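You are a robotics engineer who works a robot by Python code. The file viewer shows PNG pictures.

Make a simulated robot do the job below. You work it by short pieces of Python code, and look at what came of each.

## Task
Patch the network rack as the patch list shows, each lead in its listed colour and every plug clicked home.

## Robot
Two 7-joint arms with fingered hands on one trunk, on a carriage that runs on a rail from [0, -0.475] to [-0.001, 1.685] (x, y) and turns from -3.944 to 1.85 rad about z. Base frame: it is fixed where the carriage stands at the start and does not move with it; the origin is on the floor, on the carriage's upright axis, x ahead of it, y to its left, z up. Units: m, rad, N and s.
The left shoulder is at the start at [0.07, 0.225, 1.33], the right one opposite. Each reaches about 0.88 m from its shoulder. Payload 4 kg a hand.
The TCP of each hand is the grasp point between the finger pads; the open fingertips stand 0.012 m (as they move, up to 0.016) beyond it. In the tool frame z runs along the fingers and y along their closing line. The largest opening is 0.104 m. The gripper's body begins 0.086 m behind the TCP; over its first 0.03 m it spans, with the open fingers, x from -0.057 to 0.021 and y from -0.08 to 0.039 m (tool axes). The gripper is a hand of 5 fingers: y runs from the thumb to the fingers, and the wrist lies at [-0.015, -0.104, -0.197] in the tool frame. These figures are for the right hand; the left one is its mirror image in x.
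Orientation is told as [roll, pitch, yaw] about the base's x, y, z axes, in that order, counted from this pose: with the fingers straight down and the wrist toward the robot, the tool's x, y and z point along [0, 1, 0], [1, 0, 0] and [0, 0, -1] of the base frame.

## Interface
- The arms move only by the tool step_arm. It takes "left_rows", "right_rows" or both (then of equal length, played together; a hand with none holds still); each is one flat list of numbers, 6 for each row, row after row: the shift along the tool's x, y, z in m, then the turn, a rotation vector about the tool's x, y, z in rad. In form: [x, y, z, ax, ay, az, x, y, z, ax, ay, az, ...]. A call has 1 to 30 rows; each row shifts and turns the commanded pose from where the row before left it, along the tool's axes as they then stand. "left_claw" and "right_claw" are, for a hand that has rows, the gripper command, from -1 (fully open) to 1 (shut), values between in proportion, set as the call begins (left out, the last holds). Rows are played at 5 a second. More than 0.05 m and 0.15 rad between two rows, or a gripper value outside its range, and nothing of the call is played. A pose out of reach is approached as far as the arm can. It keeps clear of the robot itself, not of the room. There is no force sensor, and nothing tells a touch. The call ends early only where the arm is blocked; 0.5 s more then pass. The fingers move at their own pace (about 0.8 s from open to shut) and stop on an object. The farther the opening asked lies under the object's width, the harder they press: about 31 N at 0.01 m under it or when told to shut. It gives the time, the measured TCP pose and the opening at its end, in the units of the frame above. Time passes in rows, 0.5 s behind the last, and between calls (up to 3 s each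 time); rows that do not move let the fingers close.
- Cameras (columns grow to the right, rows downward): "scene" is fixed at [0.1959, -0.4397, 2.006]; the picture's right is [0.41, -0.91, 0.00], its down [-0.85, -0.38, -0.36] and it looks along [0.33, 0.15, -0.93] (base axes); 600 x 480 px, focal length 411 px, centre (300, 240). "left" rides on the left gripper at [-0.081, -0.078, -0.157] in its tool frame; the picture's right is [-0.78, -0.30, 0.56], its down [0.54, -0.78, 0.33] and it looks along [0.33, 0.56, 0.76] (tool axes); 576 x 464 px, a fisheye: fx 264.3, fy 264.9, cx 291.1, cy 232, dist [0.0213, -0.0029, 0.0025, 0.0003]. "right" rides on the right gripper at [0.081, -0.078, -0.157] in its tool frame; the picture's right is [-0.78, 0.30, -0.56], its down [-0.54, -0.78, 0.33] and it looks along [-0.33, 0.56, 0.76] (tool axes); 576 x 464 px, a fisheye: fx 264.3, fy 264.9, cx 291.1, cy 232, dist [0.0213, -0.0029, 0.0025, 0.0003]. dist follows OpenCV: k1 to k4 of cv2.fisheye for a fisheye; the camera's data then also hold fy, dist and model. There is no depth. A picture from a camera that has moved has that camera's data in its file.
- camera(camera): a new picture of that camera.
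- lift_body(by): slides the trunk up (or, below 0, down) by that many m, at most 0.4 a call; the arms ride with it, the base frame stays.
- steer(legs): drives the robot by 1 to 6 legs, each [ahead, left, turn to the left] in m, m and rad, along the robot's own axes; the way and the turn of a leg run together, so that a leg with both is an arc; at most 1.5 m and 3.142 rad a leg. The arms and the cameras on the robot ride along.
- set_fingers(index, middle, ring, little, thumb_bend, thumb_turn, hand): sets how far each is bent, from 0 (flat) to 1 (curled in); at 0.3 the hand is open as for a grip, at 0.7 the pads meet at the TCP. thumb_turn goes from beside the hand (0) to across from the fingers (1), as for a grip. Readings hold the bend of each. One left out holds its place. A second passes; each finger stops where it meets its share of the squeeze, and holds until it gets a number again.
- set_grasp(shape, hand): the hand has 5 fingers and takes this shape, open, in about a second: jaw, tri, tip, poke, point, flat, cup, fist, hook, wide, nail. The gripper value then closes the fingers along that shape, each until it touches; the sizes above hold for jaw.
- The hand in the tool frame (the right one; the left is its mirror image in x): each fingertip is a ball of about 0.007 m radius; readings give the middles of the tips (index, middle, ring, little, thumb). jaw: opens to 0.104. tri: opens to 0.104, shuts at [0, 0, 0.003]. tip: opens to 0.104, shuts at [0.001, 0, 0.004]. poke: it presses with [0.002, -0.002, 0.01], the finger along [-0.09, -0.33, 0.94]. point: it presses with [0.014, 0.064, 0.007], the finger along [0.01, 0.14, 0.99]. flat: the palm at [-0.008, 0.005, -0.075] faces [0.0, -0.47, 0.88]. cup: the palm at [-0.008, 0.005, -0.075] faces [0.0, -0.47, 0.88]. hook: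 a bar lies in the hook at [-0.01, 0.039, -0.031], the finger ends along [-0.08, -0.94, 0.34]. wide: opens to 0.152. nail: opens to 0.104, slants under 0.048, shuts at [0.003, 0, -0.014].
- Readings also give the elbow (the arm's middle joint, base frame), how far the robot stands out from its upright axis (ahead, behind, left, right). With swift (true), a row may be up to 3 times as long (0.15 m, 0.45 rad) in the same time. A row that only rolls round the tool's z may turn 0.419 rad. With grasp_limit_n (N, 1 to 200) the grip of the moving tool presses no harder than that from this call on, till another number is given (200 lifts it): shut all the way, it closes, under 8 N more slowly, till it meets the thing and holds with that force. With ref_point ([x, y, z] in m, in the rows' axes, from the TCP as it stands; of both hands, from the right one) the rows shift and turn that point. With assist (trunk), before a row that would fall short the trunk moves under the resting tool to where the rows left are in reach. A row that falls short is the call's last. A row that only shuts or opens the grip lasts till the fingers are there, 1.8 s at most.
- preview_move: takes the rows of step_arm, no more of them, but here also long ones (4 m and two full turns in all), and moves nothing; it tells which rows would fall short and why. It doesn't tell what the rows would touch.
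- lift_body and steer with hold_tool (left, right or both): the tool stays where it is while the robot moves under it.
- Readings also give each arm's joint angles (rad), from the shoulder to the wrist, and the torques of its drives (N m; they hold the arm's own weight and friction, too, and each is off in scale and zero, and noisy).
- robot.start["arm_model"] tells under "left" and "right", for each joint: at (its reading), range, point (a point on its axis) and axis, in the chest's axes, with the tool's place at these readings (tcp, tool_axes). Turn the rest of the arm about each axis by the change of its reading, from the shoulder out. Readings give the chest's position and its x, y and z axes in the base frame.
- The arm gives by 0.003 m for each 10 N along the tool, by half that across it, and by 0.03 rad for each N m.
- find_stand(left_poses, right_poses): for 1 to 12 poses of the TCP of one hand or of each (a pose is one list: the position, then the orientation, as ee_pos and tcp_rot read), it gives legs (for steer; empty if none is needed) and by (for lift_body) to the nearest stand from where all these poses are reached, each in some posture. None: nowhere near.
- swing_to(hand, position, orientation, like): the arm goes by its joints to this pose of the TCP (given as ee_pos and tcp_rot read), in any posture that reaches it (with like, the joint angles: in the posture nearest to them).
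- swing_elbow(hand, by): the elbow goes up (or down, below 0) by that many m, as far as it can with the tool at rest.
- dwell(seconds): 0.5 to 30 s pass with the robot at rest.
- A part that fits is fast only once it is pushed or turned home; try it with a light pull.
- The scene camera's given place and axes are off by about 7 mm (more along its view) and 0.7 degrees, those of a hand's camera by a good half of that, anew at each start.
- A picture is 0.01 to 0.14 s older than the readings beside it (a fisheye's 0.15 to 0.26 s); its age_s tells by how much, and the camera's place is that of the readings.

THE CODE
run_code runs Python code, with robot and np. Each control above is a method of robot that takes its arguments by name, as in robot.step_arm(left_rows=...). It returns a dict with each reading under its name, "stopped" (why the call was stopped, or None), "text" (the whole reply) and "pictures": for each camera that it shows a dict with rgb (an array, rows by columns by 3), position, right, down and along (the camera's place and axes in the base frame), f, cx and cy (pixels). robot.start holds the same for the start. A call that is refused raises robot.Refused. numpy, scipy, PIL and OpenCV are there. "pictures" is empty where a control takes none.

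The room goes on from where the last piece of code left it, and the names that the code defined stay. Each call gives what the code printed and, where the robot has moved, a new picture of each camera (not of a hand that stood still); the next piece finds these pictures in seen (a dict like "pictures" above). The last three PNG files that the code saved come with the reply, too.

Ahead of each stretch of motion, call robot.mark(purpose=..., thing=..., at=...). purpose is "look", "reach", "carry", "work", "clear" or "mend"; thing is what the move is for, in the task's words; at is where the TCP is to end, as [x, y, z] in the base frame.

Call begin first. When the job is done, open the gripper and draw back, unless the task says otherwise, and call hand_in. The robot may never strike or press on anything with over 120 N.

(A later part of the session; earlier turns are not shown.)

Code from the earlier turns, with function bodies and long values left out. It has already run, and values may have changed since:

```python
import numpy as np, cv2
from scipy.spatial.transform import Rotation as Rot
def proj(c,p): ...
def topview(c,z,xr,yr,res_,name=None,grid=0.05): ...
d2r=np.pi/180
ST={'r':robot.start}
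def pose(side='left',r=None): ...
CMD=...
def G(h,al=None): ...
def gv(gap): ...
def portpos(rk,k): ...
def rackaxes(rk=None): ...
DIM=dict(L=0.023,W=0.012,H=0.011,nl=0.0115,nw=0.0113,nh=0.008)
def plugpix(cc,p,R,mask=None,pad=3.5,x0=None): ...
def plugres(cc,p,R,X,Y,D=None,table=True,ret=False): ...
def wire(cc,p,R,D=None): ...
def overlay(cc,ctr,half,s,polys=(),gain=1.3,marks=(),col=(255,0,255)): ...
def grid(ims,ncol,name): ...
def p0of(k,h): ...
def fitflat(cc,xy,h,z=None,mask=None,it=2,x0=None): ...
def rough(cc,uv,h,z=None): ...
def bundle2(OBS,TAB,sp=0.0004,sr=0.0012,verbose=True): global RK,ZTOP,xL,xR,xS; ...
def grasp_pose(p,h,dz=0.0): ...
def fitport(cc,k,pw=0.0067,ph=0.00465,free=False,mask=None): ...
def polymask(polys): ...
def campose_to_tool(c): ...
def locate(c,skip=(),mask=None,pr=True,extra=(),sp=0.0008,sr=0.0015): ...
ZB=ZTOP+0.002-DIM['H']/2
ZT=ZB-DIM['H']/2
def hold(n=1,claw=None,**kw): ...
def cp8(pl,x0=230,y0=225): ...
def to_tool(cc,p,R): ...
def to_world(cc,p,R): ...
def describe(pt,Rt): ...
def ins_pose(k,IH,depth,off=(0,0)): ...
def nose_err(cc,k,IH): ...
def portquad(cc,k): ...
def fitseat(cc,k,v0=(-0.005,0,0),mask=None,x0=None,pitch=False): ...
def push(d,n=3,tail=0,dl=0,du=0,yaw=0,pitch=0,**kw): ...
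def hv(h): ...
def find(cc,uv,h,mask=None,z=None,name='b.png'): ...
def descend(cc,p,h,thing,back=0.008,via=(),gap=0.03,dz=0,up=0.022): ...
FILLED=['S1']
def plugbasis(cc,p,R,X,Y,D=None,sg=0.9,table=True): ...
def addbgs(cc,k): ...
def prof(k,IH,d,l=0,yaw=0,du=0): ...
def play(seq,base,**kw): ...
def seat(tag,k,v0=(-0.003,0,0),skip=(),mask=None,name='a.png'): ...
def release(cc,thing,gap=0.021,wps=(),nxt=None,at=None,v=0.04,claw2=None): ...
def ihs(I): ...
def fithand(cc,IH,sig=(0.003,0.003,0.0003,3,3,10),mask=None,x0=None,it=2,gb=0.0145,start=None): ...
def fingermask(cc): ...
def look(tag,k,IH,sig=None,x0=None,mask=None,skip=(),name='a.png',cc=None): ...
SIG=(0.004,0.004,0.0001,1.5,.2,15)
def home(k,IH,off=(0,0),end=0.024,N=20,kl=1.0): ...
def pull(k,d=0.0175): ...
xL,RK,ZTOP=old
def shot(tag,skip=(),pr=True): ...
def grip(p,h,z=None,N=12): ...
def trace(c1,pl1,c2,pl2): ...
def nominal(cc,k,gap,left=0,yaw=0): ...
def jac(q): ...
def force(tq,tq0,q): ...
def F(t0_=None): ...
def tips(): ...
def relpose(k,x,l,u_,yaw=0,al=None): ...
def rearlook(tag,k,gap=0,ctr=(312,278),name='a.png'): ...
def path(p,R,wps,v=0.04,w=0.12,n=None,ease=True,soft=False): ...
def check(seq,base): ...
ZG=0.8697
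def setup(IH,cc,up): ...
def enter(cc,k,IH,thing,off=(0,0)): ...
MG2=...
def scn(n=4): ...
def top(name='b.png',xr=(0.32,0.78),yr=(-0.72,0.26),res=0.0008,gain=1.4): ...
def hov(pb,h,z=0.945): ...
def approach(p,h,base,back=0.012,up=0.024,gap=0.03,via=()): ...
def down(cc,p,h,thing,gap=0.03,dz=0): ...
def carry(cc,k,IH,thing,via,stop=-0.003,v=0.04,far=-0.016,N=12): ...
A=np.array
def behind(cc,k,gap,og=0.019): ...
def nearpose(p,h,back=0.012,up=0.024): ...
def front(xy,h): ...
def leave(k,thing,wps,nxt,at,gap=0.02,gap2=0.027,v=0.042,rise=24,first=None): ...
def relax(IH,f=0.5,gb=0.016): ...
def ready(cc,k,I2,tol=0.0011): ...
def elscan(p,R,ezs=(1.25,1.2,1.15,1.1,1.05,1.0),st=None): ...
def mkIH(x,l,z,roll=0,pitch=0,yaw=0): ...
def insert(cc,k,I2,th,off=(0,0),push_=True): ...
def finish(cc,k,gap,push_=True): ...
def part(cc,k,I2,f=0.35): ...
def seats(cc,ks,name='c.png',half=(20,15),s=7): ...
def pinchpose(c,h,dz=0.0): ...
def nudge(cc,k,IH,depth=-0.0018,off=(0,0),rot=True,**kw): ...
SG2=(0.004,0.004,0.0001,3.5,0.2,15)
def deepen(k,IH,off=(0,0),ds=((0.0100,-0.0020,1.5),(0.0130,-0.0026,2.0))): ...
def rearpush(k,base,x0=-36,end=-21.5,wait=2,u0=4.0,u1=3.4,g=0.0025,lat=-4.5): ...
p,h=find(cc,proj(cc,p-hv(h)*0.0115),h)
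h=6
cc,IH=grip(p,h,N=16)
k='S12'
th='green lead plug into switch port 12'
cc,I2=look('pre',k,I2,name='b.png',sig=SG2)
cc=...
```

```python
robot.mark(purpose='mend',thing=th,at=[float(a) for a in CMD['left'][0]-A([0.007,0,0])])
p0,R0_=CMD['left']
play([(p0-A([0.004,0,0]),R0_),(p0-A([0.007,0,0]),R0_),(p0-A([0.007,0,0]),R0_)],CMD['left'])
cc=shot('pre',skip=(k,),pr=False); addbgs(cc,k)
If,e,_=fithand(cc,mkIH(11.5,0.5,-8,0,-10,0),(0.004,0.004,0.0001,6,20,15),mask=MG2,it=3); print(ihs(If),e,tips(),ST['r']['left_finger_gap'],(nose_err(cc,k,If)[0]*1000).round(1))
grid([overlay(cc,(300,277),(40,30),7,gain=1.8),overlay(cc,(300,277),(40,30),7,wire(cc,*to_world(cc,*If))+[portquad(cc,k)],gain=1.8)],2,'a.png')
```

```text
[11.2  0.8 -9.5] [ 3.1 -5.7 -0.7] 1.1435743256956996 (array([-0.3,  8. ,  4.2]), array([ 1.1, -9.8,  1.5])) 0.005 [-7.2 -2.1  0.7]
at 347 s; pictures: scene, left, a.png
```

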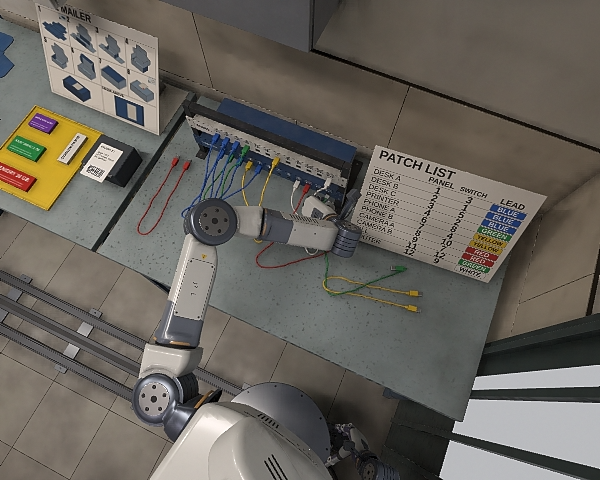

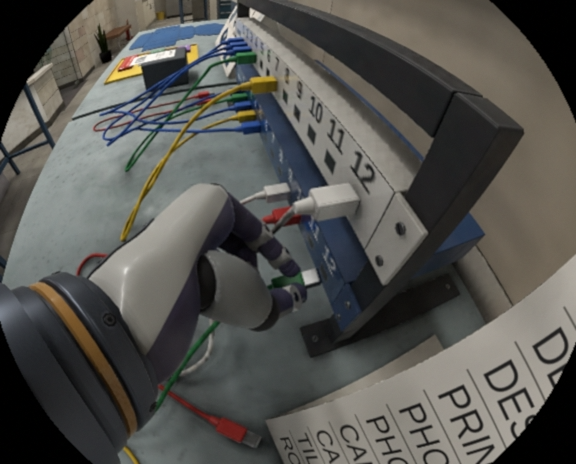

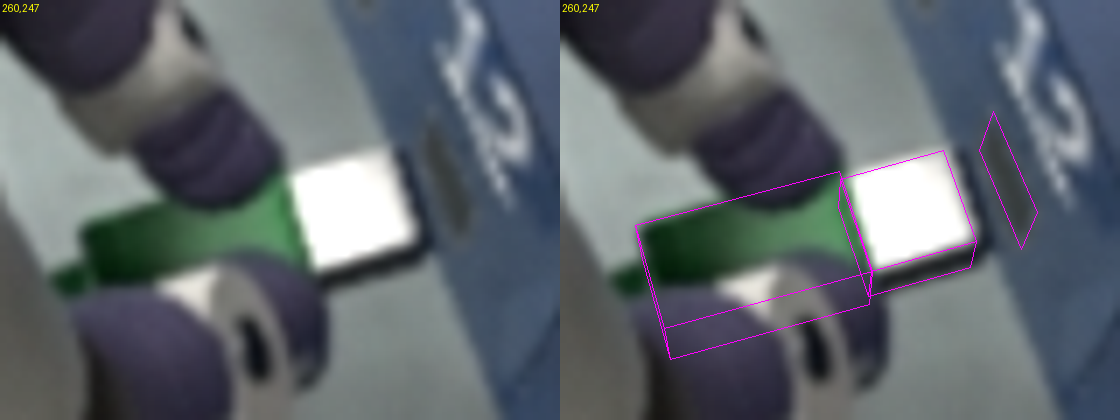

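```python
tp,tR=pinchpose((0.676,-0.312),0,0.0055)
robot.mark(purpose='mend',thing='green lead plug, to grip it anew',at=[float(a) for a in tp])
p0,R0_=cc['tool']
seq=path(p0,R0_,[(A([0.686,-0.30,0.91]),G(0)),(tp+[0.001,0,0.008],tR),(tp,tR)],v=0.022,w=0.1); play(seq,(p0,R0_))
t3,R3=pinchpose((0.666,-0.312),0,0.012)
play([(tp,tR)]*2+[(tp+[-0.003,0,0.004],tR),(t3,R3),(t3,R3)],CMD['left'],left_claw=gv(0.028),grasp_limit_n=16)
cc=shot('near',pr=True)
grid([overlay(cc,(300,280),(46,36),6,gain=1.6)],1,'a.png')
```

```text
locate ['P8', 'P9', 'P10', 'S6', 'S7', 'S8', 'S11', 'S12'] [ 0.4 -1.3 -0.6 -0.9 -0.2 -3.6] rms 0.27 tcp [ 0.6625 -0.3103  0.8824]
at 350 s; pictures: scene, left, a.png
```

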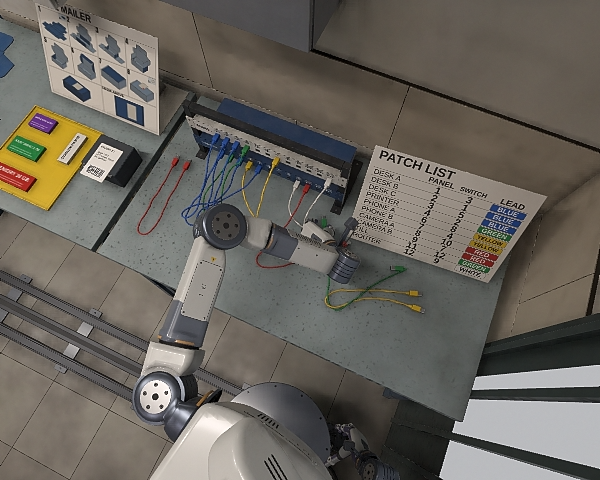

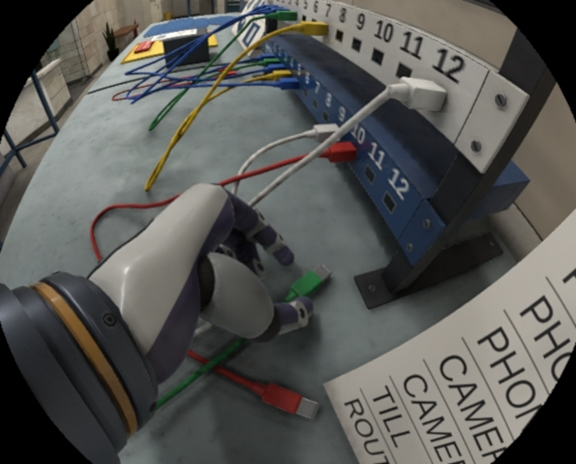

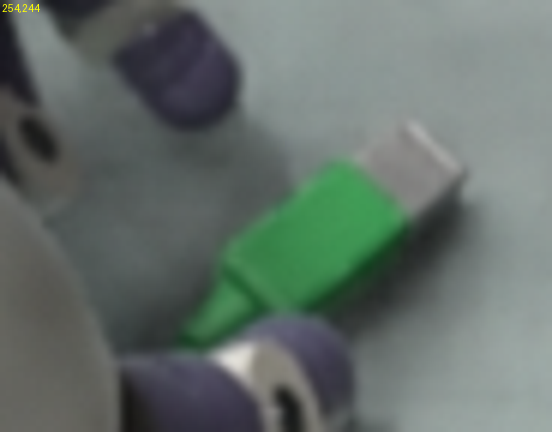

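```python
p,h=find(cc,(306,283),24)
hh=min(h,22)
down(cc,p,hh,'green lead plug for switch port 12',gap=0.026,dz=-0.0006)
cc,IH=grip(p,h,N=18)
```

```text
plug [ 0.6879 -0.3064  0.8646] 23.2 fit 0.65
Traceback (most recent call last):
  File "code206", line 3, in <module>
    down(cc,p,hh,'green lead plug for switch port 12',gap=0.026,dz=-0.0006)
    ~~~~^^^^^^^^^^^^^^^^^^^^^^^^^^^^^^^^^^^^^^^^^^^^^^^^^^^^^^^^^^^^^^^^^^^
  File "code116", line 6, in down
    check(seq,(p0,R0_)); r=play(seq,(p0,R0_),left_claw=gv(gap))
                           ~~~~^^^^^^^^^^^^^^^^^^^^^^^^^^^^^^^^
  File "code54", line 5, in play
    r=upd(robot.step_arm(left_rows=rows_from(*base,seq),**kw)); CMD['left']=seq[-1]; return r
          ~~~~~~~~~~~~~~^^^^^^^^^^^^^^^^^^^^^^^^^^^^^^^^^^^^^
Refused: row 1 steps farther than a row can; nothing moved
at 350 s; pictures: scene, b.png
```

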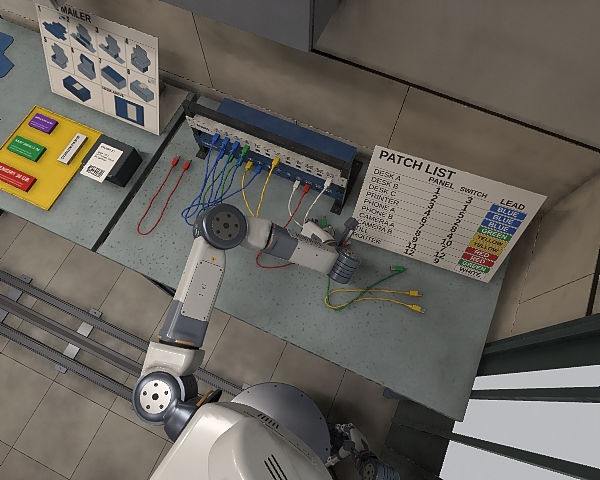

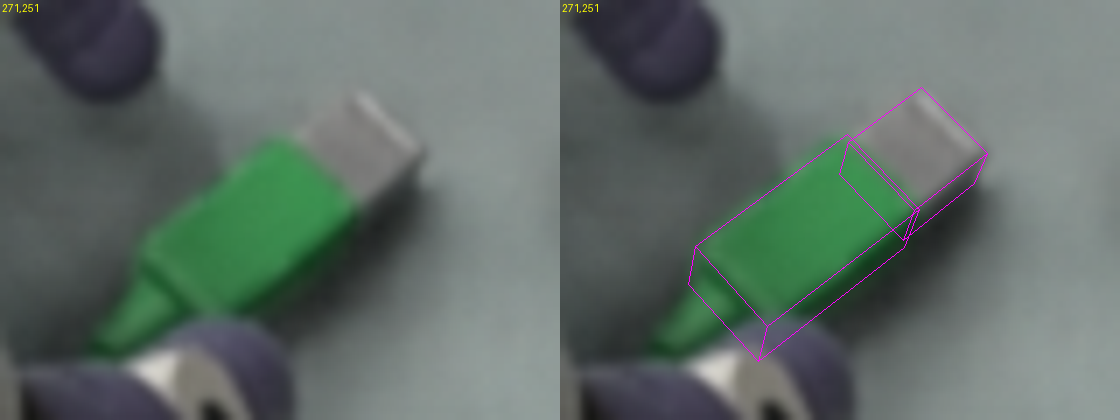

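```python
def down(cc,p,h,thing,gap=0.03,dz=0):
    tp,tR=grasp_pose(p,h); tp[2]=ZG+dz
    robot.mark(purpose='reach',thing=thing,at=[float(a) for a in tp])
    p0,R0_=cc['tool']; d=p0-tp; dh=hv(h)*(d@hv(h)); dl=d-dh-[0,0,d[2]]
    w=Rot.from_matrix(R0_.T@tR).as_rotvec(); m=int(np.ceil(np.linalg.norm(w)/0.13))
    p1=tp+dh*0.55+dl*0.3+[0,0,d[2]*0.7]
    seq=[(p0+(p1-p0)*(i+1)/m,R0_@Rot.from_rotvec(w*(i+1)/m).as_matrix()) for i in range(m)]
    seq+=[(tp+dh*0.2+[0,0,d[2]*0.35],tR),(tp+dh*0.03+[0,0,0.003],tR),(tp,tR)]
    check(seq,(p0,R0_)); r=play(seq,(p0,R0_),left_claw=gv(gap))
    print('  down: err',((pose()[0]-tp)*1000).round(1),(Rot.from_matrix(pose()[1]@tR.T).as_rotvec()*1000).round(0),'q',np.round(r['left_joint angles'],2),'gap',r['left_finger_gap'])
down(cc,p-hv(h)*0.001,hh,'green lead plug for switch port 12',gap=0.026,dz=-0.0006)
cc,IH=grip(p,h,N=18)
```

```text
down: err [-2.4  2.3  2.8] [ 1. -2.  3.] q [ 1.59  0.22 -2.06  1.26 -1.98  1.83  0.27] gap 0.028
  gap 0.0175 tips [-0.0028, 0.0126, 0.0024] [-0.0019, -0.0099, 0.0006] tq [16.84, 0.61, 3.97, -0.65, 0.08, 0.26, -0.23] t 353.1
  moved [-1.1  3.2  0. ] 0.8 in hand [17.3  3.7 -6. ] [0.  0.1 2. ] 0.85 tcp z 0.8707 ports 5
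at 353 s; pictures: scene, left, a.png
```

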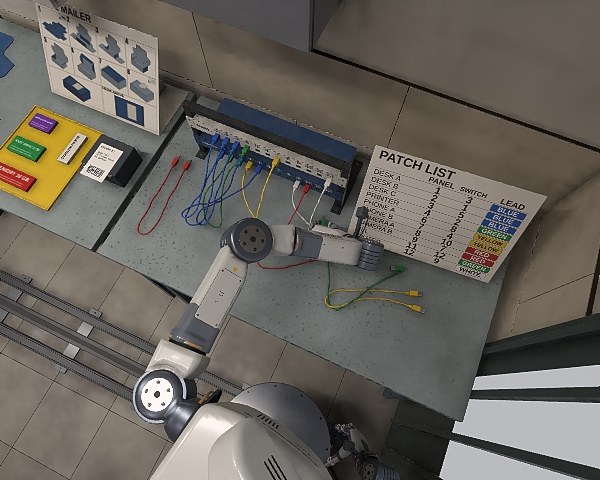

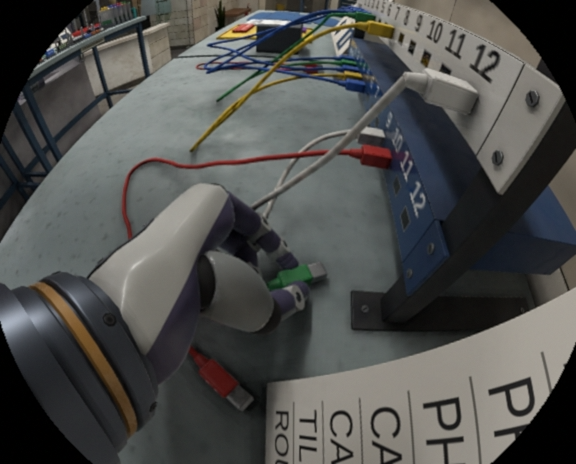

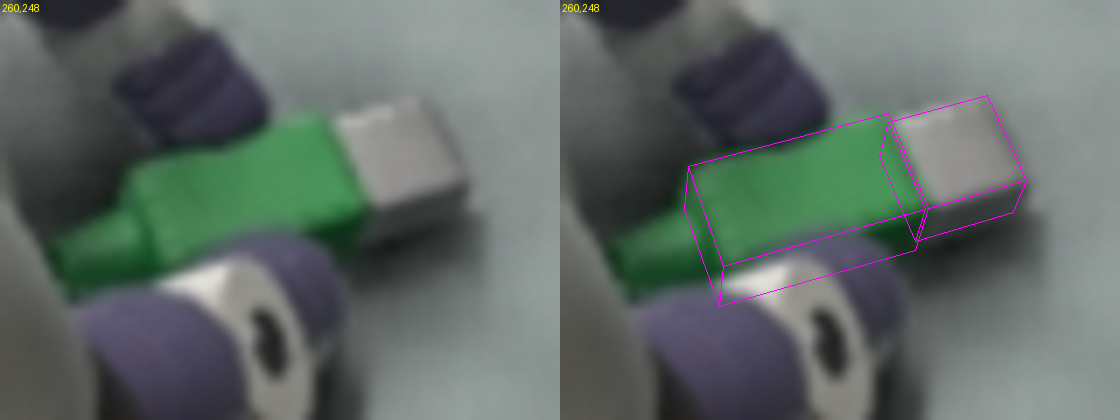

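```python
def look(tag,k,IH,sig=None,x0=None,mask=None,skip=(),name='a.png',cc=None):
    cc=cc or shot(tag,skip=(k,)+tuple(skip),pr=False); addbgs(cc,k)
    I2,e,v=fithand(cc,IH,sig or SIG,mask=mask,x0=x0,it=3)
    I3,e3,v3=fithand(cc,I2,(0.003,0.003,0.0001,4,15,15),mask=mask,x0=x0,it=1)
    cc['free']=I3; cc['dpitch']=v3[4]/d2r
    d,w=nose_err(cc,k,I2); print('  in hand',ihs(I2),'fit',round(e,2),'shift',(v[:3]*1000).round(1),'| free',ihs(I3),'| tips',(cc['tips'][0]*1000).round(1),(cc['tips'][4]*1000).round(1),'gap',ST['r']['left_finger_gap'])
    print('  nose (in,left,up) mm',(d*1000).round(1),'rot deg',(w/d2r).round(1),'free nose',(nose_err(cc,k,I3)[0]*1000).round(1),'ports',len(cc['obs']),'t',ST['r']['clock'])
    a=overlay(cc,(306,275),(40,30),7,gain=1.6); b=overlay(cc,(306,275),(40,30),7,wire(cc,*to_world(cc,*I2))+[portquad(cc,k)],gain=1.6)
    grid([a,b],2,name); return cc,I2
robot.mark(purpose='carry',thing=th,at=[float(a) for a in ins_pose(k,IH,0.012)[0]])
p0,R0_=CMD['left']; play([(p0+[0,0,0.006],R0_)],CMD['left'])
carry(cc,k,IH,th,[(A([0.672,-0.31,0.90]),G(12)),(A([0.68,-0.303,0.93]),G(2))],N=16,v=0.028,stop=-0.0035)
cc,I2=look('pre',k,IH,sig=SG2)
```

```text
carry rows 9 q [ 1.77  0.43 -2.11  1.53 -2.15  1.61 -0.03] gap 0.0144 t 355.9
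  in hand [16.4  2.6 -6.8] [0.5 0.1 2.1] fit 0.62 shift [ 1.2 -1.1  0. ] | free [16.5  3.  -7.6] [0.2 3.6 3.6] | tips [-0.6 13.2  3.1] [ -0.1 -11.    1.8] gap 0.0144
  nose (in,left,up) mm [-2.9 -2.2 -2.4] rot deg [ 0.5  0.2 -0.1] free nose [-2.8 -1.6 -3.8] ports 6 t 355.9
at 357 s; pictures: scene, left, a.png
```

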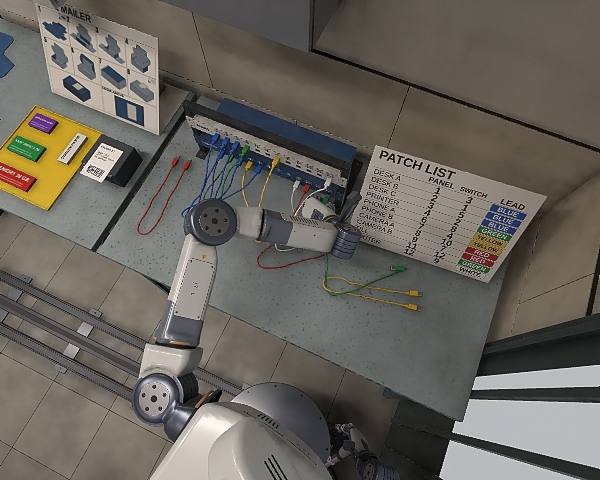

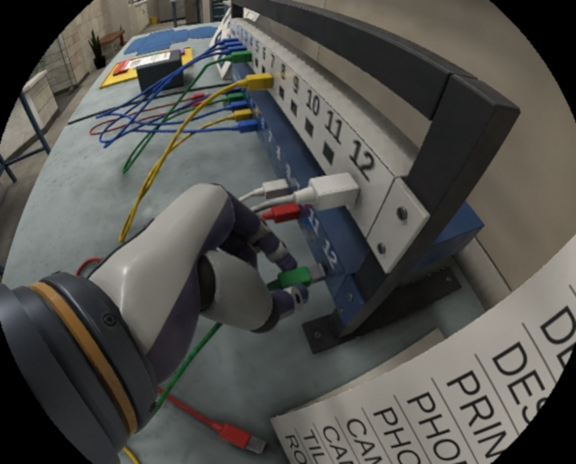

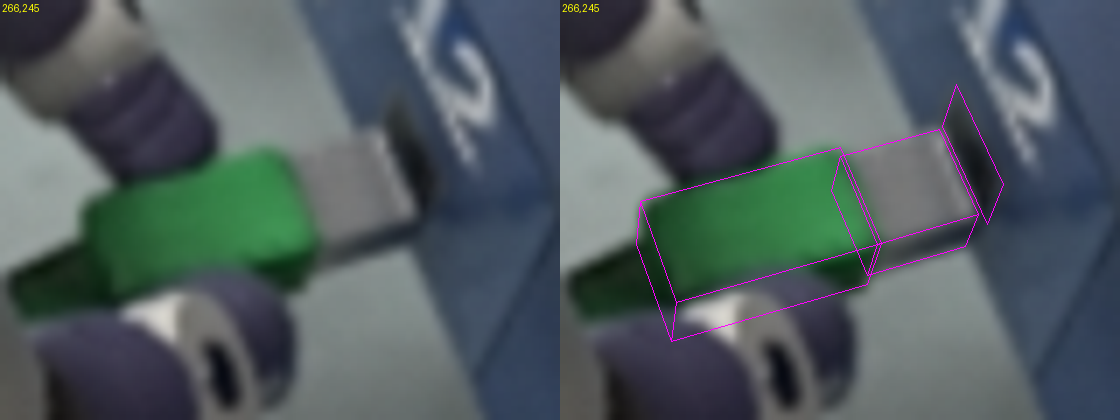

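```python
nudge(cc,k,I2,off=(-0.0003,-0.0002))
cc,I2=look('pre',k,I2,name='b.png',sig=SG2)
if ready(cc,k,I2,0.0013) and cc['dpitch']>0.5: cc,v=insert(cc,k,I2,th,off=part(cc,k,I2,0.25))
```

```text
in hand [16.8  2.7 -6.5] [0.  0.1 3.2] fit 0.63 shift [-0.5 -0.2 -0. ] | free [16.7  2.5 -6.2] [-0.3 -1.5  2.4] | tips [-0.6 13.2  3.1] [ -0.1 -11.    1.8] gap 0.0144
  nose (in,left,up) mm [-2.2  0.9 -0. ] rot deg [-0.3 -0.   1. ] free nose [-2.3  0.6  0.6] ports 6 t 360.4
at 361 s; pictures: scene, b.png
```

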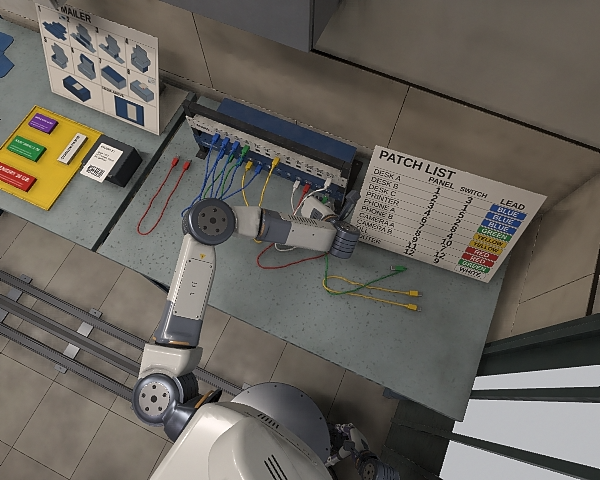

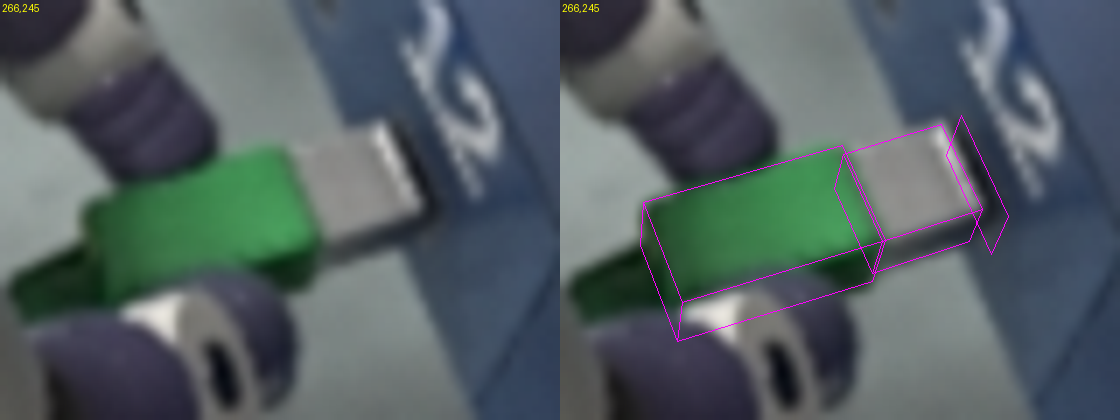

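```python
def pitched(I,deg,gb=0.0145):
    R=I[1]@Rot.from_rotvec([0,deg*d2r,0]).as_matrix(); return I[0]-I[1][:,0]*gb+R[:,0]*gb,R
def look2(k,IH,bias=2.8,lead=1.0,name='b.png',mask=None):
    cc=shot('pre',skip=(k,),pr=False); addbgs(cc,k)
    I3,e,v=fithand(cc,IH,(0.003,0.003,0.0001,3,15,15),mask=mask,it=2)
    I4,e,v=fithand(cc,pitched(I3,-bias),(0.003,0.003,0.0001,1,0.1,15),mask=mask,it=1)
    I5=pitched(I4,-lead); d,w=nose_err(cc,k,I5)
    print('  free',ihs(I3),'used',ihs(I5),'nose',(d*1000).round(1),'rot',(w/d2r).round(1),'tips',tips(),'t',ST['r']['clock'])
    grid([overlay(cc,(306,275),(40,30),7,gain=1.6),overlay(cc,(306,275),(40,30),7,wire(cc,*to_world(cc,*I4))+[portquad(cc,k)],gain=1.6)],2,name)
    return cc,I5
cc,I2=look2(k,I2,lead=1.5)
for i in range(2):
    nudge(cc,k,I2,depth=-0.002,left_claw=1.0,grasp_limit_n=20)
    cc,I2=look2(k,I2,lead=0.7)
    d,w=nose_err(cc,k,I2)
    if np.hypot(d[1],d[2])<0.0016:
        cc,v=insert(cc,k,I2,th,off=part(cc,k,I2,0.2)); break
```

```text
free [16.8  2.4 -5.3] [-0.1 -4.3  2.2] used [16.6  2.1 -4.3] [-0.1 -8.6  1. ] nose [-2.6 -0.3  3.9] rot [-0.5 -8.7 -1.1] tips (array([-0.6, 13.2,  3.1]), array([ -0.1, -11. ,   1.8])) t 360.4
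  free [17.2  1.5 -3.9] [-1.2 -8.3 -0.5] used [17.1  1.2 -3. ] [ -1.2 -11.8  -1.7] nose [-1.3 -1.5  3. ] rot [-1.4 -3.4 -2.8] tips (array([-1.2, 13.3,  3.9]), array([ -0.1, -11. ,   1.8])) t 367.3
  free [17.7  1.  -2.3] [ -0.9 -12.3  -1.9] used [17.4  0.7 -1.6] [ -0.7 -15.8  -3. ] nose [-1.4 -0.7  1.6] rot [ 0.3 -4.  -1.1] tips (array([-1.2, 13.3,  3.9]), array([ -0.1, -11. ,   1.8])) t 369.9
at 371 s; pictures: scene, left, b.png
```

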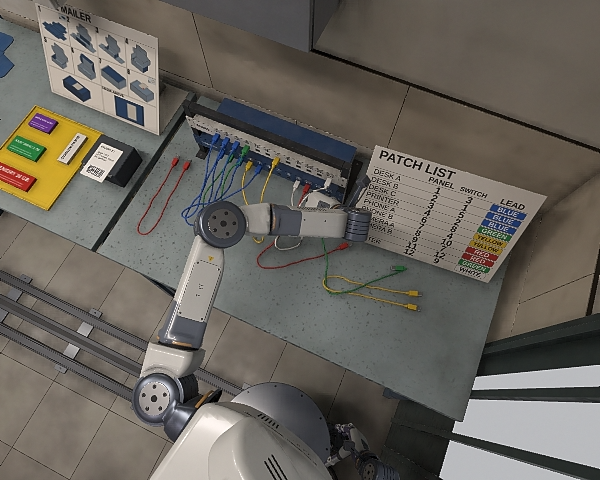

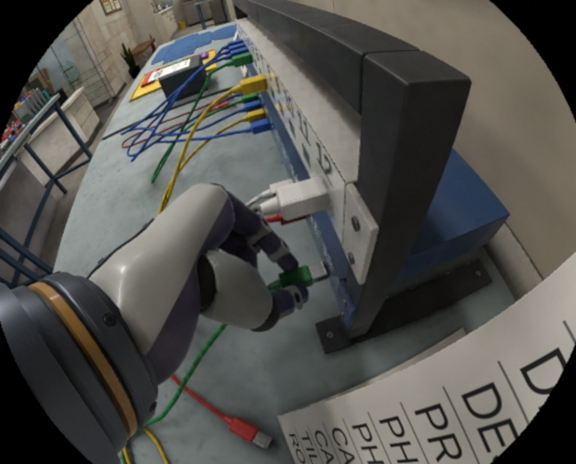

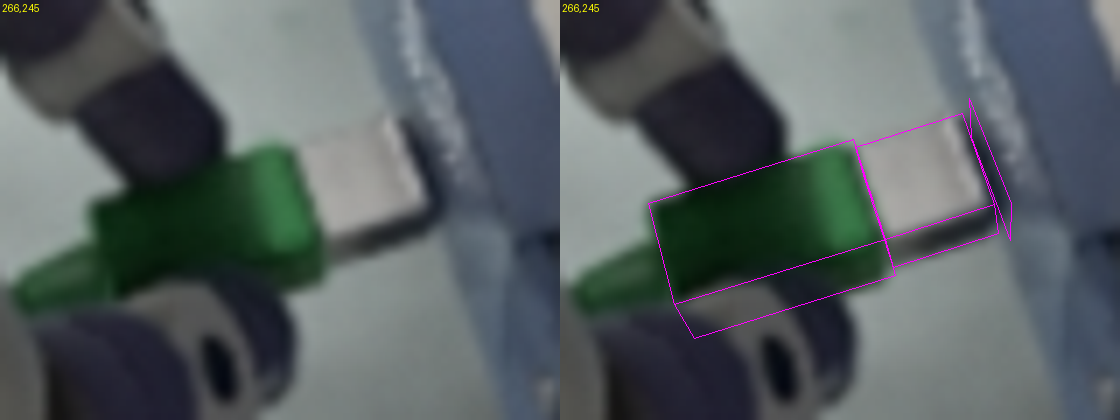

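```python
cc=shot('pre',skip=(k,),pr=False); addbgs(cc,k)
Iref=mkIH(16.4,2.6,-6.8,0.3,0,2.1); ims=[]
for pt in (2,0,-2,-4,-6,-9,-12,-16):
    I_,e,v_=fithand(cc,pitched(Iref,pt),(0.003,0.003,0.0001,1.5,0.1,15),it=3)
    print(pt,ihs(I_),round(e,3),(v_[:3]*1000).round(1),(nose_err(cc,k,I_)[0]*1000).round(1))
    if pt in (0,-4,-12): ims.append(overlay(cc,(303,275),(36,24),7,wire(cc,*to_world(cc,*I_))+[portquad(cc,k)],gain=1.9))
grid([overlay(cc,(303,275),(36,24),7,gain=1.9)]+ims,2,'a.png'); print(cc['position'],len(cc['obs']))
```

```text
2 [17.6  2.6 -6.3] [-1.   2.   4.6] 0.877 [-1.6 -0.7  0. ] [-2.5  3.  -6.6]
0 [17.5  2.4 -5.8] [-0.8 -0.   3.7] 0.869 [-1.5 -0.6  0. ] [-2.4  2.7 -5.8]
-2 [17.5  2.2 -5.4] [-0.7 -2.   2.9] 0.855 [-1.4 -0.6  0. ] [-2.3  2.3 -4.9]
-4 [17.4  2.  -4.9] [-0.6 -4.   2.1] 0.858 [-1.3 -0.6  0. ] [-2.2  1.9 -4.1]
-6 [17.3  1.8 -4.5] [-0.5 -6.   1.2] 0.863 [-1.2 -0.5  0. ] [-2.2  1.6 -3.2]
-9 [17.1  1.6 -3.8] [-0.5 -9.  -0.1] 0.867 [-1.2 -0.5  0. ] [-2.1  1.  -1.9]
-12 [17.6  1.1 -2.5] [  0.1 -12.   -1.3] 0.84 [-2.  -0.6 -0. ] [-1.3  0.3 -0.1]
-16 [17.3  0.7 -1.6] [  0.6 -16.   -2.9] 0.865 [-1.9 -0.6  0. ] [-1.5 -0.5  1.7]
[ 0.71276133 -0.37767841  1.10945438] 2
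at 372 s; pictures: a.png
```

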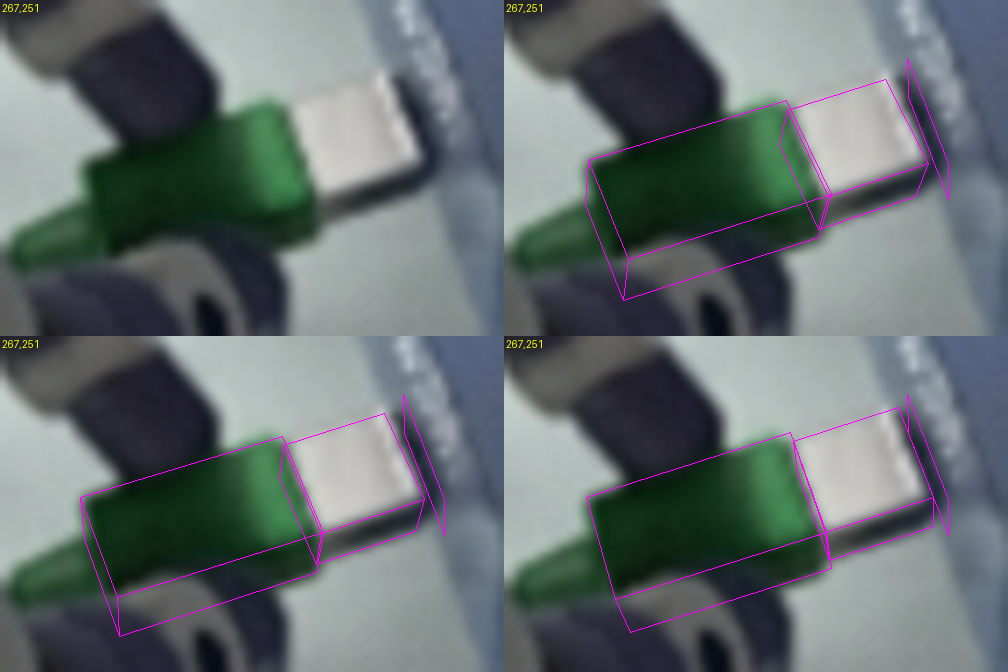

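```python
I_,e,v_=fithand(cc,pitched(Iref,-4.5),(0.003,0.003,0.0001,1.5,0.1,15),it=3); I_=setup(I_,cc,-5.2); print(ihs(I_))
nudge(cc,k,I_,depth=-0.0022)
cc,I2=look('pre',k,I_,sig=(0.004,0.004,0.0001,1.5,0.1,15))
```

```text
[17.5  2.1 -5.2] [-0.6 -4.5  1.9]
  in hand [17.3  2.4 -5.4] [-1.  -4.5  1.8] fit 0.82 shift [0.3 0.2 0. ] | free [17.1  1.8 -4.1] [-1.6 -9.6 -0.6] | tips [-1.2 13.3  3.9] [ -0.1 -11.    1.8] gap 0.0122
  nose (in,left,up) mm [-2.7  0.4  0.2] rot deg [-0.6  0.4  0. ] free nose [-2.8 -0.7  2.5] ports 5 t 373.1
at 374 s; pictures: scene, left, a.png
```

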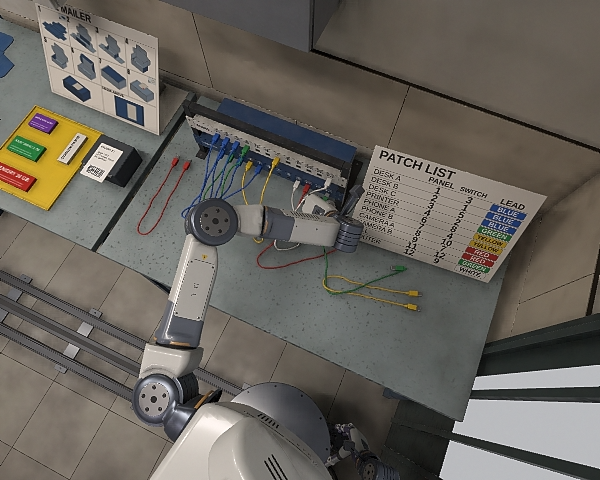

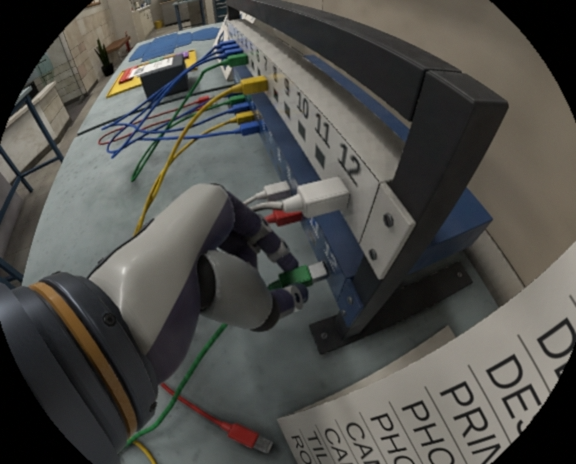

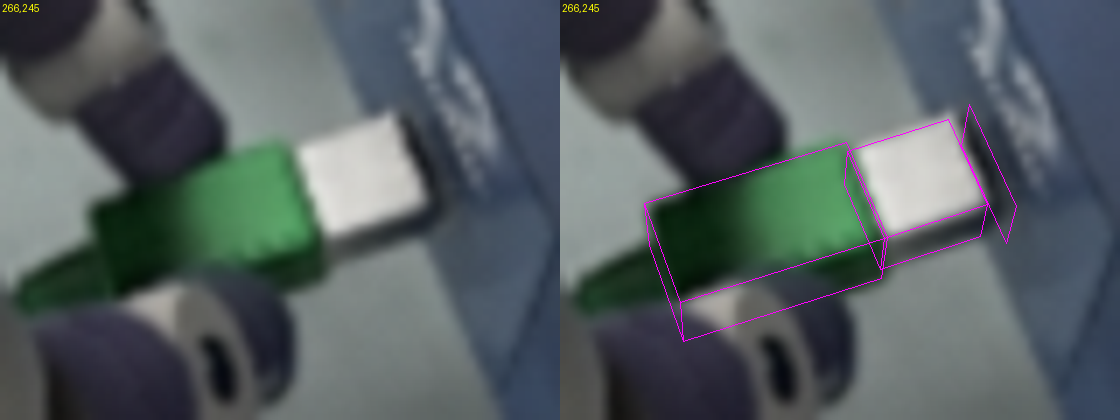

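```python
I_,e,v_=fithand(cc,pitched(Iref,-8),(0.003,0.003,0.0001,1.5,0.1,15),it=3); print(ihs(I_),(nose_err(cc,k,I_)[0]*1000).round(1))
nudge(cc,k,I_,depth=-0.0018,rot=False)
cc,I2=look('pre',k,I_,sig=(0.004,0.004,0.0001,1.5,0.1,15),name='b.png')
def probe(cc,k,I,ds,l=0,du=0):
    u,n,up=rackaxes(); R=cc['tool'][1]
    seq=[(portpos(RK,k)+n*d-u*l+up*du-R@(I[0]+I[1][:,0]*DIM['nl']),R) for d in ds]
    play(seq,cc['tool']); cc,v=seat('enter',k,(-0.0105,0,0)); print('  F',F(),tips()); return cc,v
d,w=nose_err(cc,k,I2)
if np.hypot(d[1],d[2])<0.0015:
    robot.mark(purpose='work',thing=th,at=[float(a) for a in relpose(k,-31,0,3.3)[0]])
    cc,v=probe(cc,k,I2,(-0.001,0.0005,0.002,0.004),*part(cc,k,I2,0.2))
```

```text
[17.   1.9 -4.2] [-0.8 -8.   0.3] [-2.9 -0.5  2.1]
  in hand [17.   1.9 -4.1] [-0.9 -8.   0.4] fit 0.82 shift [-0.1 -0.   0. ] | free [17.   1.6 -3.4] [ -1.  -10.5  -0.7] | tips [-1.2 13.3  3.9] [ -0.1 -11.    1.8] gap 0.0122
  nose (in,left,up) mm [-2.  -0.5  0.6] rot deg [-0.3 -3.7 -1.4] free nose [-2.  -1.   1.8] ports 5 t 374.3
  seat S12 gap mm 10.6 left -0.0 yaw -0.8 fit 0.88
  tcp rel port [-26.1  -1.    5. ] cmd [-24.7  -1.2   4.8] tq [-1.29, 0.05, -0.05] gap 0.0113
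  F [2.2 0.2 2.3] (array([-0.1, 13. ,  3.8]), array([ 1.4, -9.8,  1.9]))
at 376 s; pictures: scene, left, b.png, a.png
```

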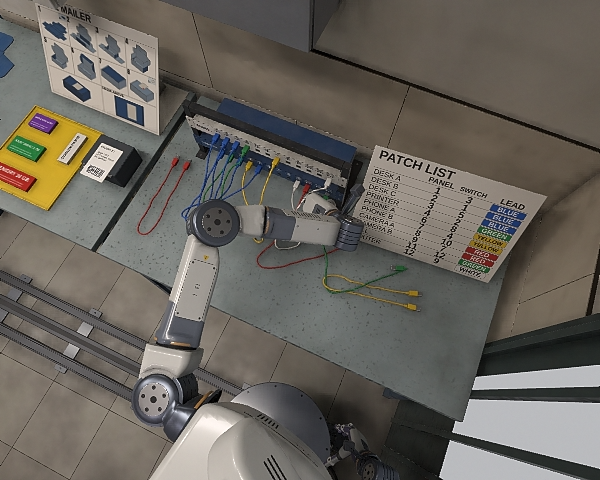

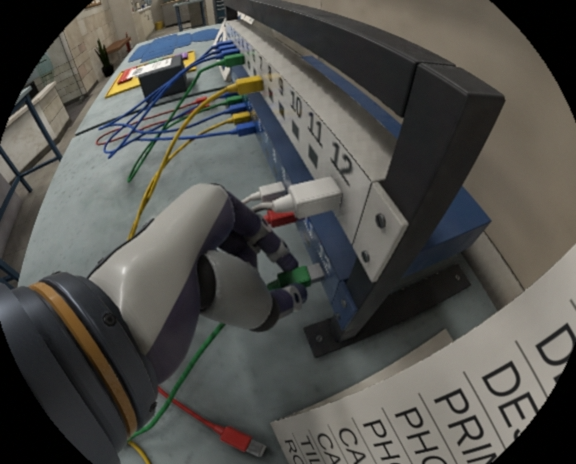

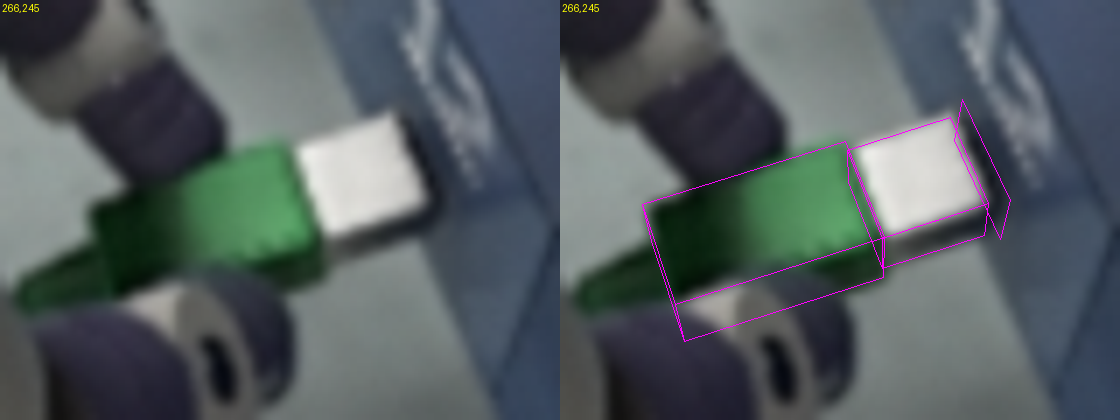

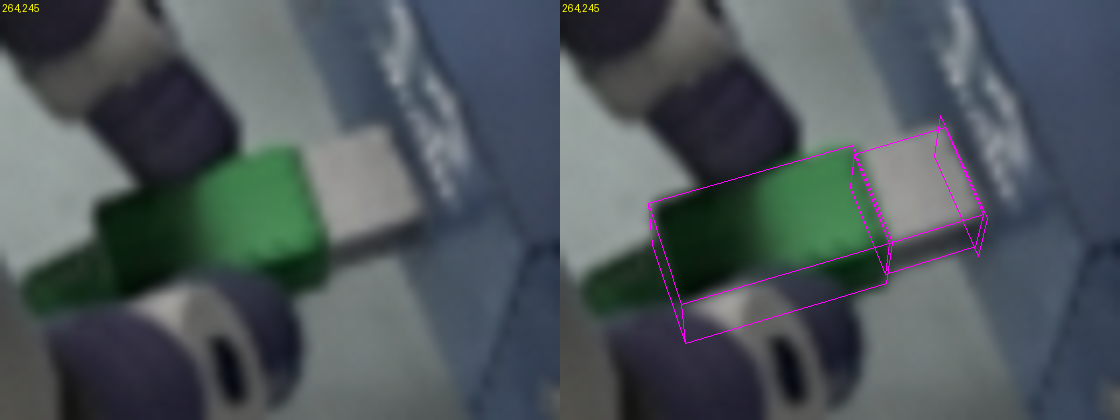

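```python
push(0.0035,n=2,dl=-0.0008,du=0.0006,yaw=0.7)
cc,v=seat('deep',k,(-0.008,0,0)); print('  F',F(),tips())
if -v[0]<0.0098:
    push(0.004,n=2,dl=-0.001,du=0.0003,yaw=0.8)
    cc,v=seat('deep',k,(-0.006,0,0)); print('  F',F(),tips())
```

```text
rows 2 err mm [-2.2  3.   0.1] mrad [ 4.  5. -2.] gap 0.0099 q [ 1.78  0.39 -2.11  1.43 -2.07  1.6  -0.13] t 377.2
  seat S12 gap mm 8.1 left 1.1 yaw -3.0 fit 1.20
  tcp rel port [-22.5  -0.6   5.3] cmd [-21.2  -2.    5.4] tq [-1.29, -0.37, -0.04] gap 0.0099
  F [ 2.  -2.1  3. ] (array([-0.9, 14.6,  4.1]), array([ 1.9, -8.6,  1.5]))
  rows 2 err mm [-5.3  3.7  0.2] mrad [5. 7. 2.] gap 0.0099 q [ 1.78  0.38 -2.11  1.41 -2.06  1.61 -0.14] t 377.9
  seat S12 gap mm 6.8 left 1.1 yaw -4.1 fit 1.13
  tcp rel port [-20.7  -1.2   6.5] cmd [-17.2  -3.1   5.7] tq [-1.84, -0.78, -0.04] gap 0.0099
  F [ 5.8 -2.3  2.4] (array([-0.9, 14.6,  4.1]), array([ 3.5, -9.2,  2.1]))
at 378 s; pictures: scene, left, a.png
```

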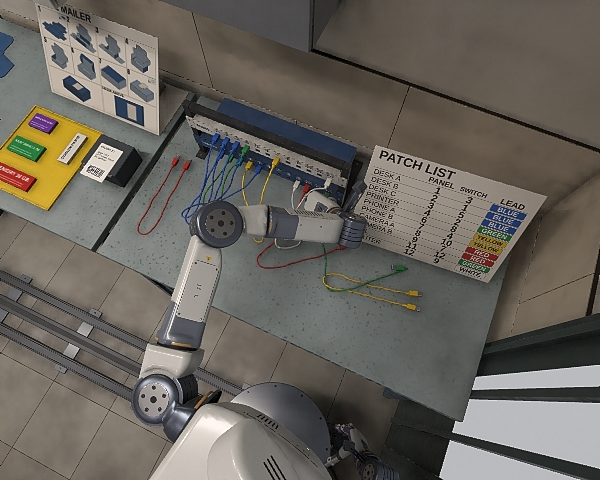

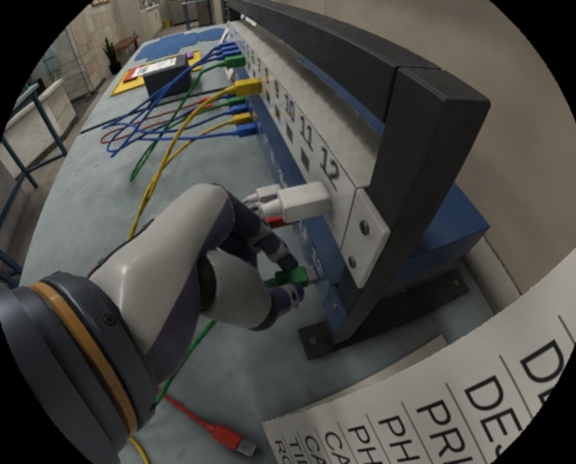

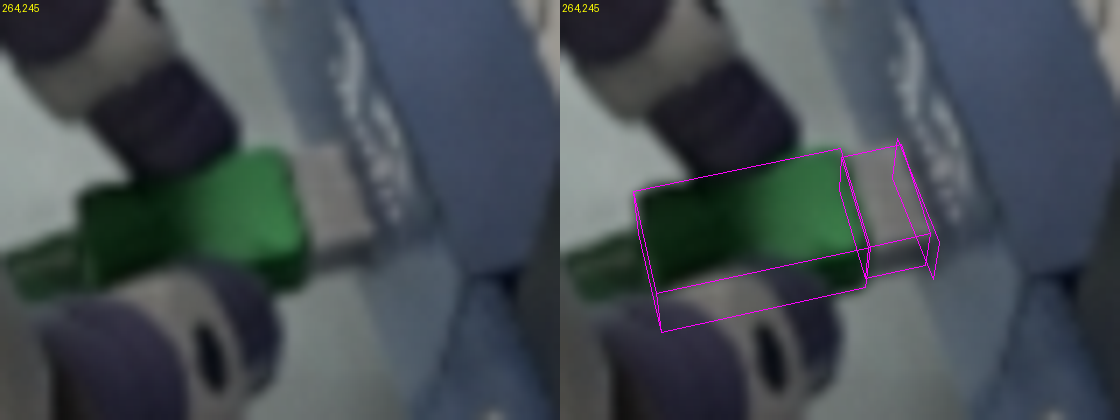

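```python
cc=finish(cc,k,-v[0])
sc=top('b.png',xr=(0.36,0.74),yr=(-0.72,-0.1),res=0.0006)
```

```text
tcp rel port [-41.3  -0.3   3.6] cmd [-41.8  -0.    4. ] F [-1.7  2.   1.8] tips (array([-0.3, 17.5,  4. ]), array([  0.9, -17. ,   2.4])) gap 0.0207 ports 6
  seat S12 gap mm 6.8 left -0.0 yaw 1.6 fit 0.98
  tcp rel port [-30.8  -1.5   5.1] cmd [-20.5  -4.5   3.4] F [19.6 -2.1  0.8] tips (array([-1.5, 11.4,  5.2]), array([ 1.8, -7.9,  2.5])) gap 0.0029 ports 5
  seat S12 gap mm -0.4 left 0.3 yaw -1.1 fit 0.82
at 382 s; pictures: scene, left, a.png, b.png
```

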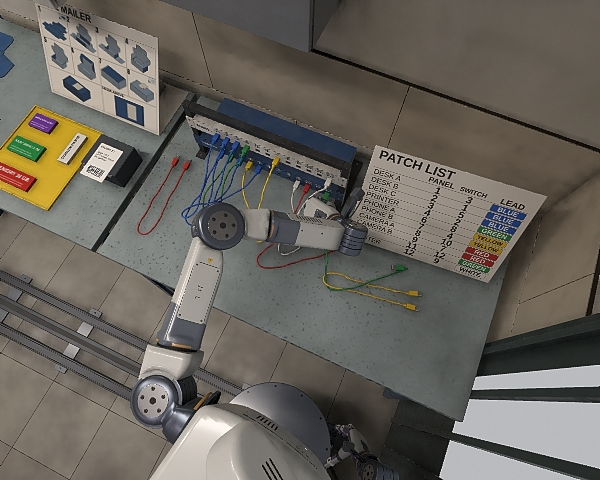

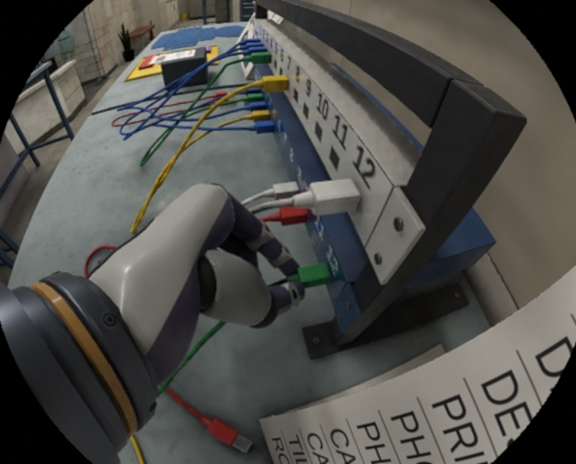

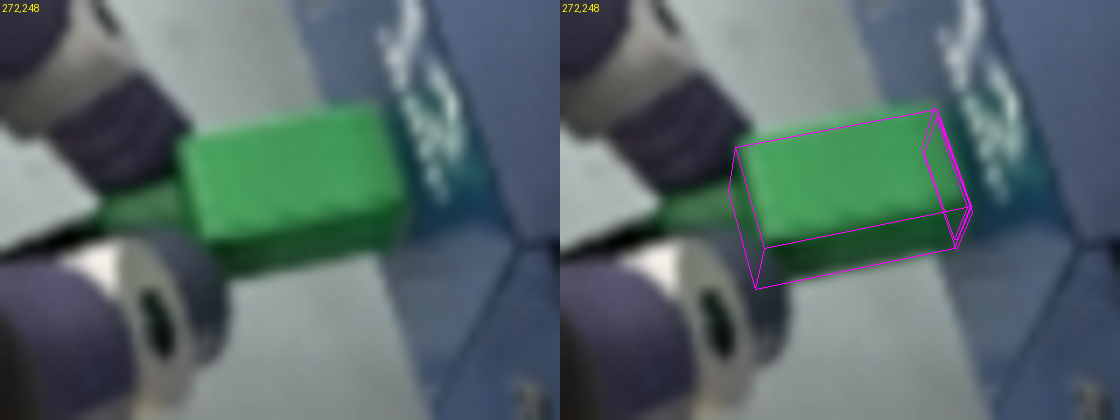

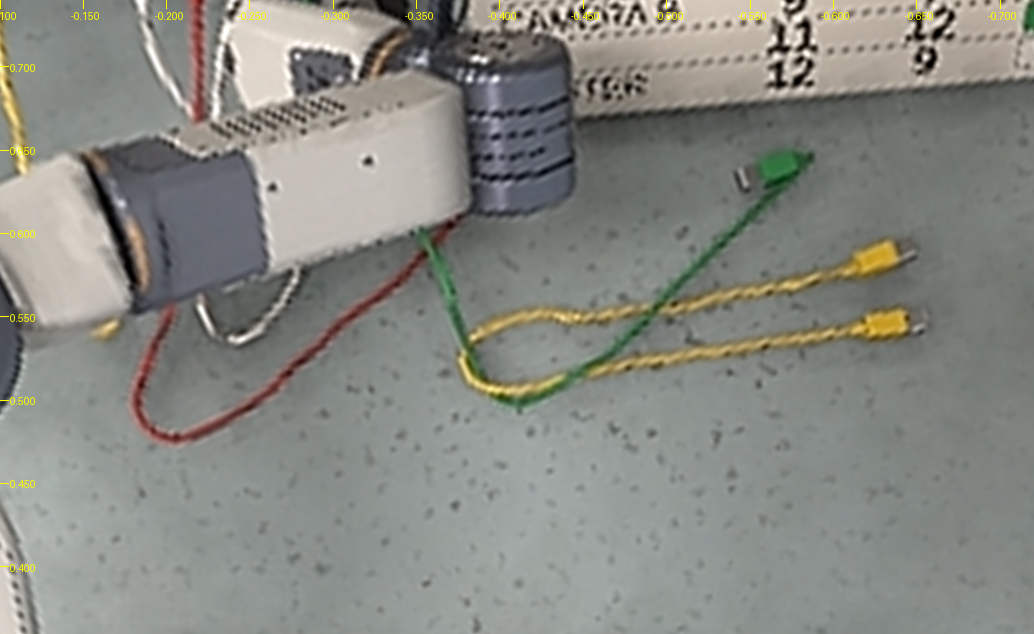

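```python
FILLED.append('S12')
hc=-46; c=A([0.602,-0.543]); tp,tR=pinchpose(c,hc)
th='green lead, to draw its plug into line'
leave('S12','green lead plug in switch port 12',[(A([0.655,-0.35,0.968]),G(-8)),(A([0.61,-0.46,0.95]),G(-30)),(tp-hv(hc)*0.012+[0,0,0.026],tR)],th,tp,gap2=0.02,first=[relpose('S12',-41,0,12,3),relpose('S12',-49,-6,22,1)])
cc=shot('near',pr=True)
c2_=dict(cc); c2_['rgb']=np.clip(cc['rgb']*1.4,0,255); topview(c2_,ZT+0.004,(0.52,0.70),(-0.66,-0.46),0.00025,'c.png',grid=0.02)
pg,hg=find(cc,proj(cc,A([0.637,-0.567,ZB])),108)
```

```text
rows 13 q [ 1.74  0.14 -2.11  1.76 -2.39  1.41 -0.08] el [0.4428, -0.2329, 1.1999] t 385.7
  locate ['P6', 'P8', 'P9', 'P10', 'S6', 'S7', 'S11'] [ 0.2 -0.4  0.9  1.2 -0.6 -0.9] rms 3.39 tcp [ 0.5924 -0.5329  0.8975]
  plug [ 0.6336 -0.5544  0.8646] 109.8 fit 0.63
at 386 s; pictures: scene, left, c.png, b.png
```

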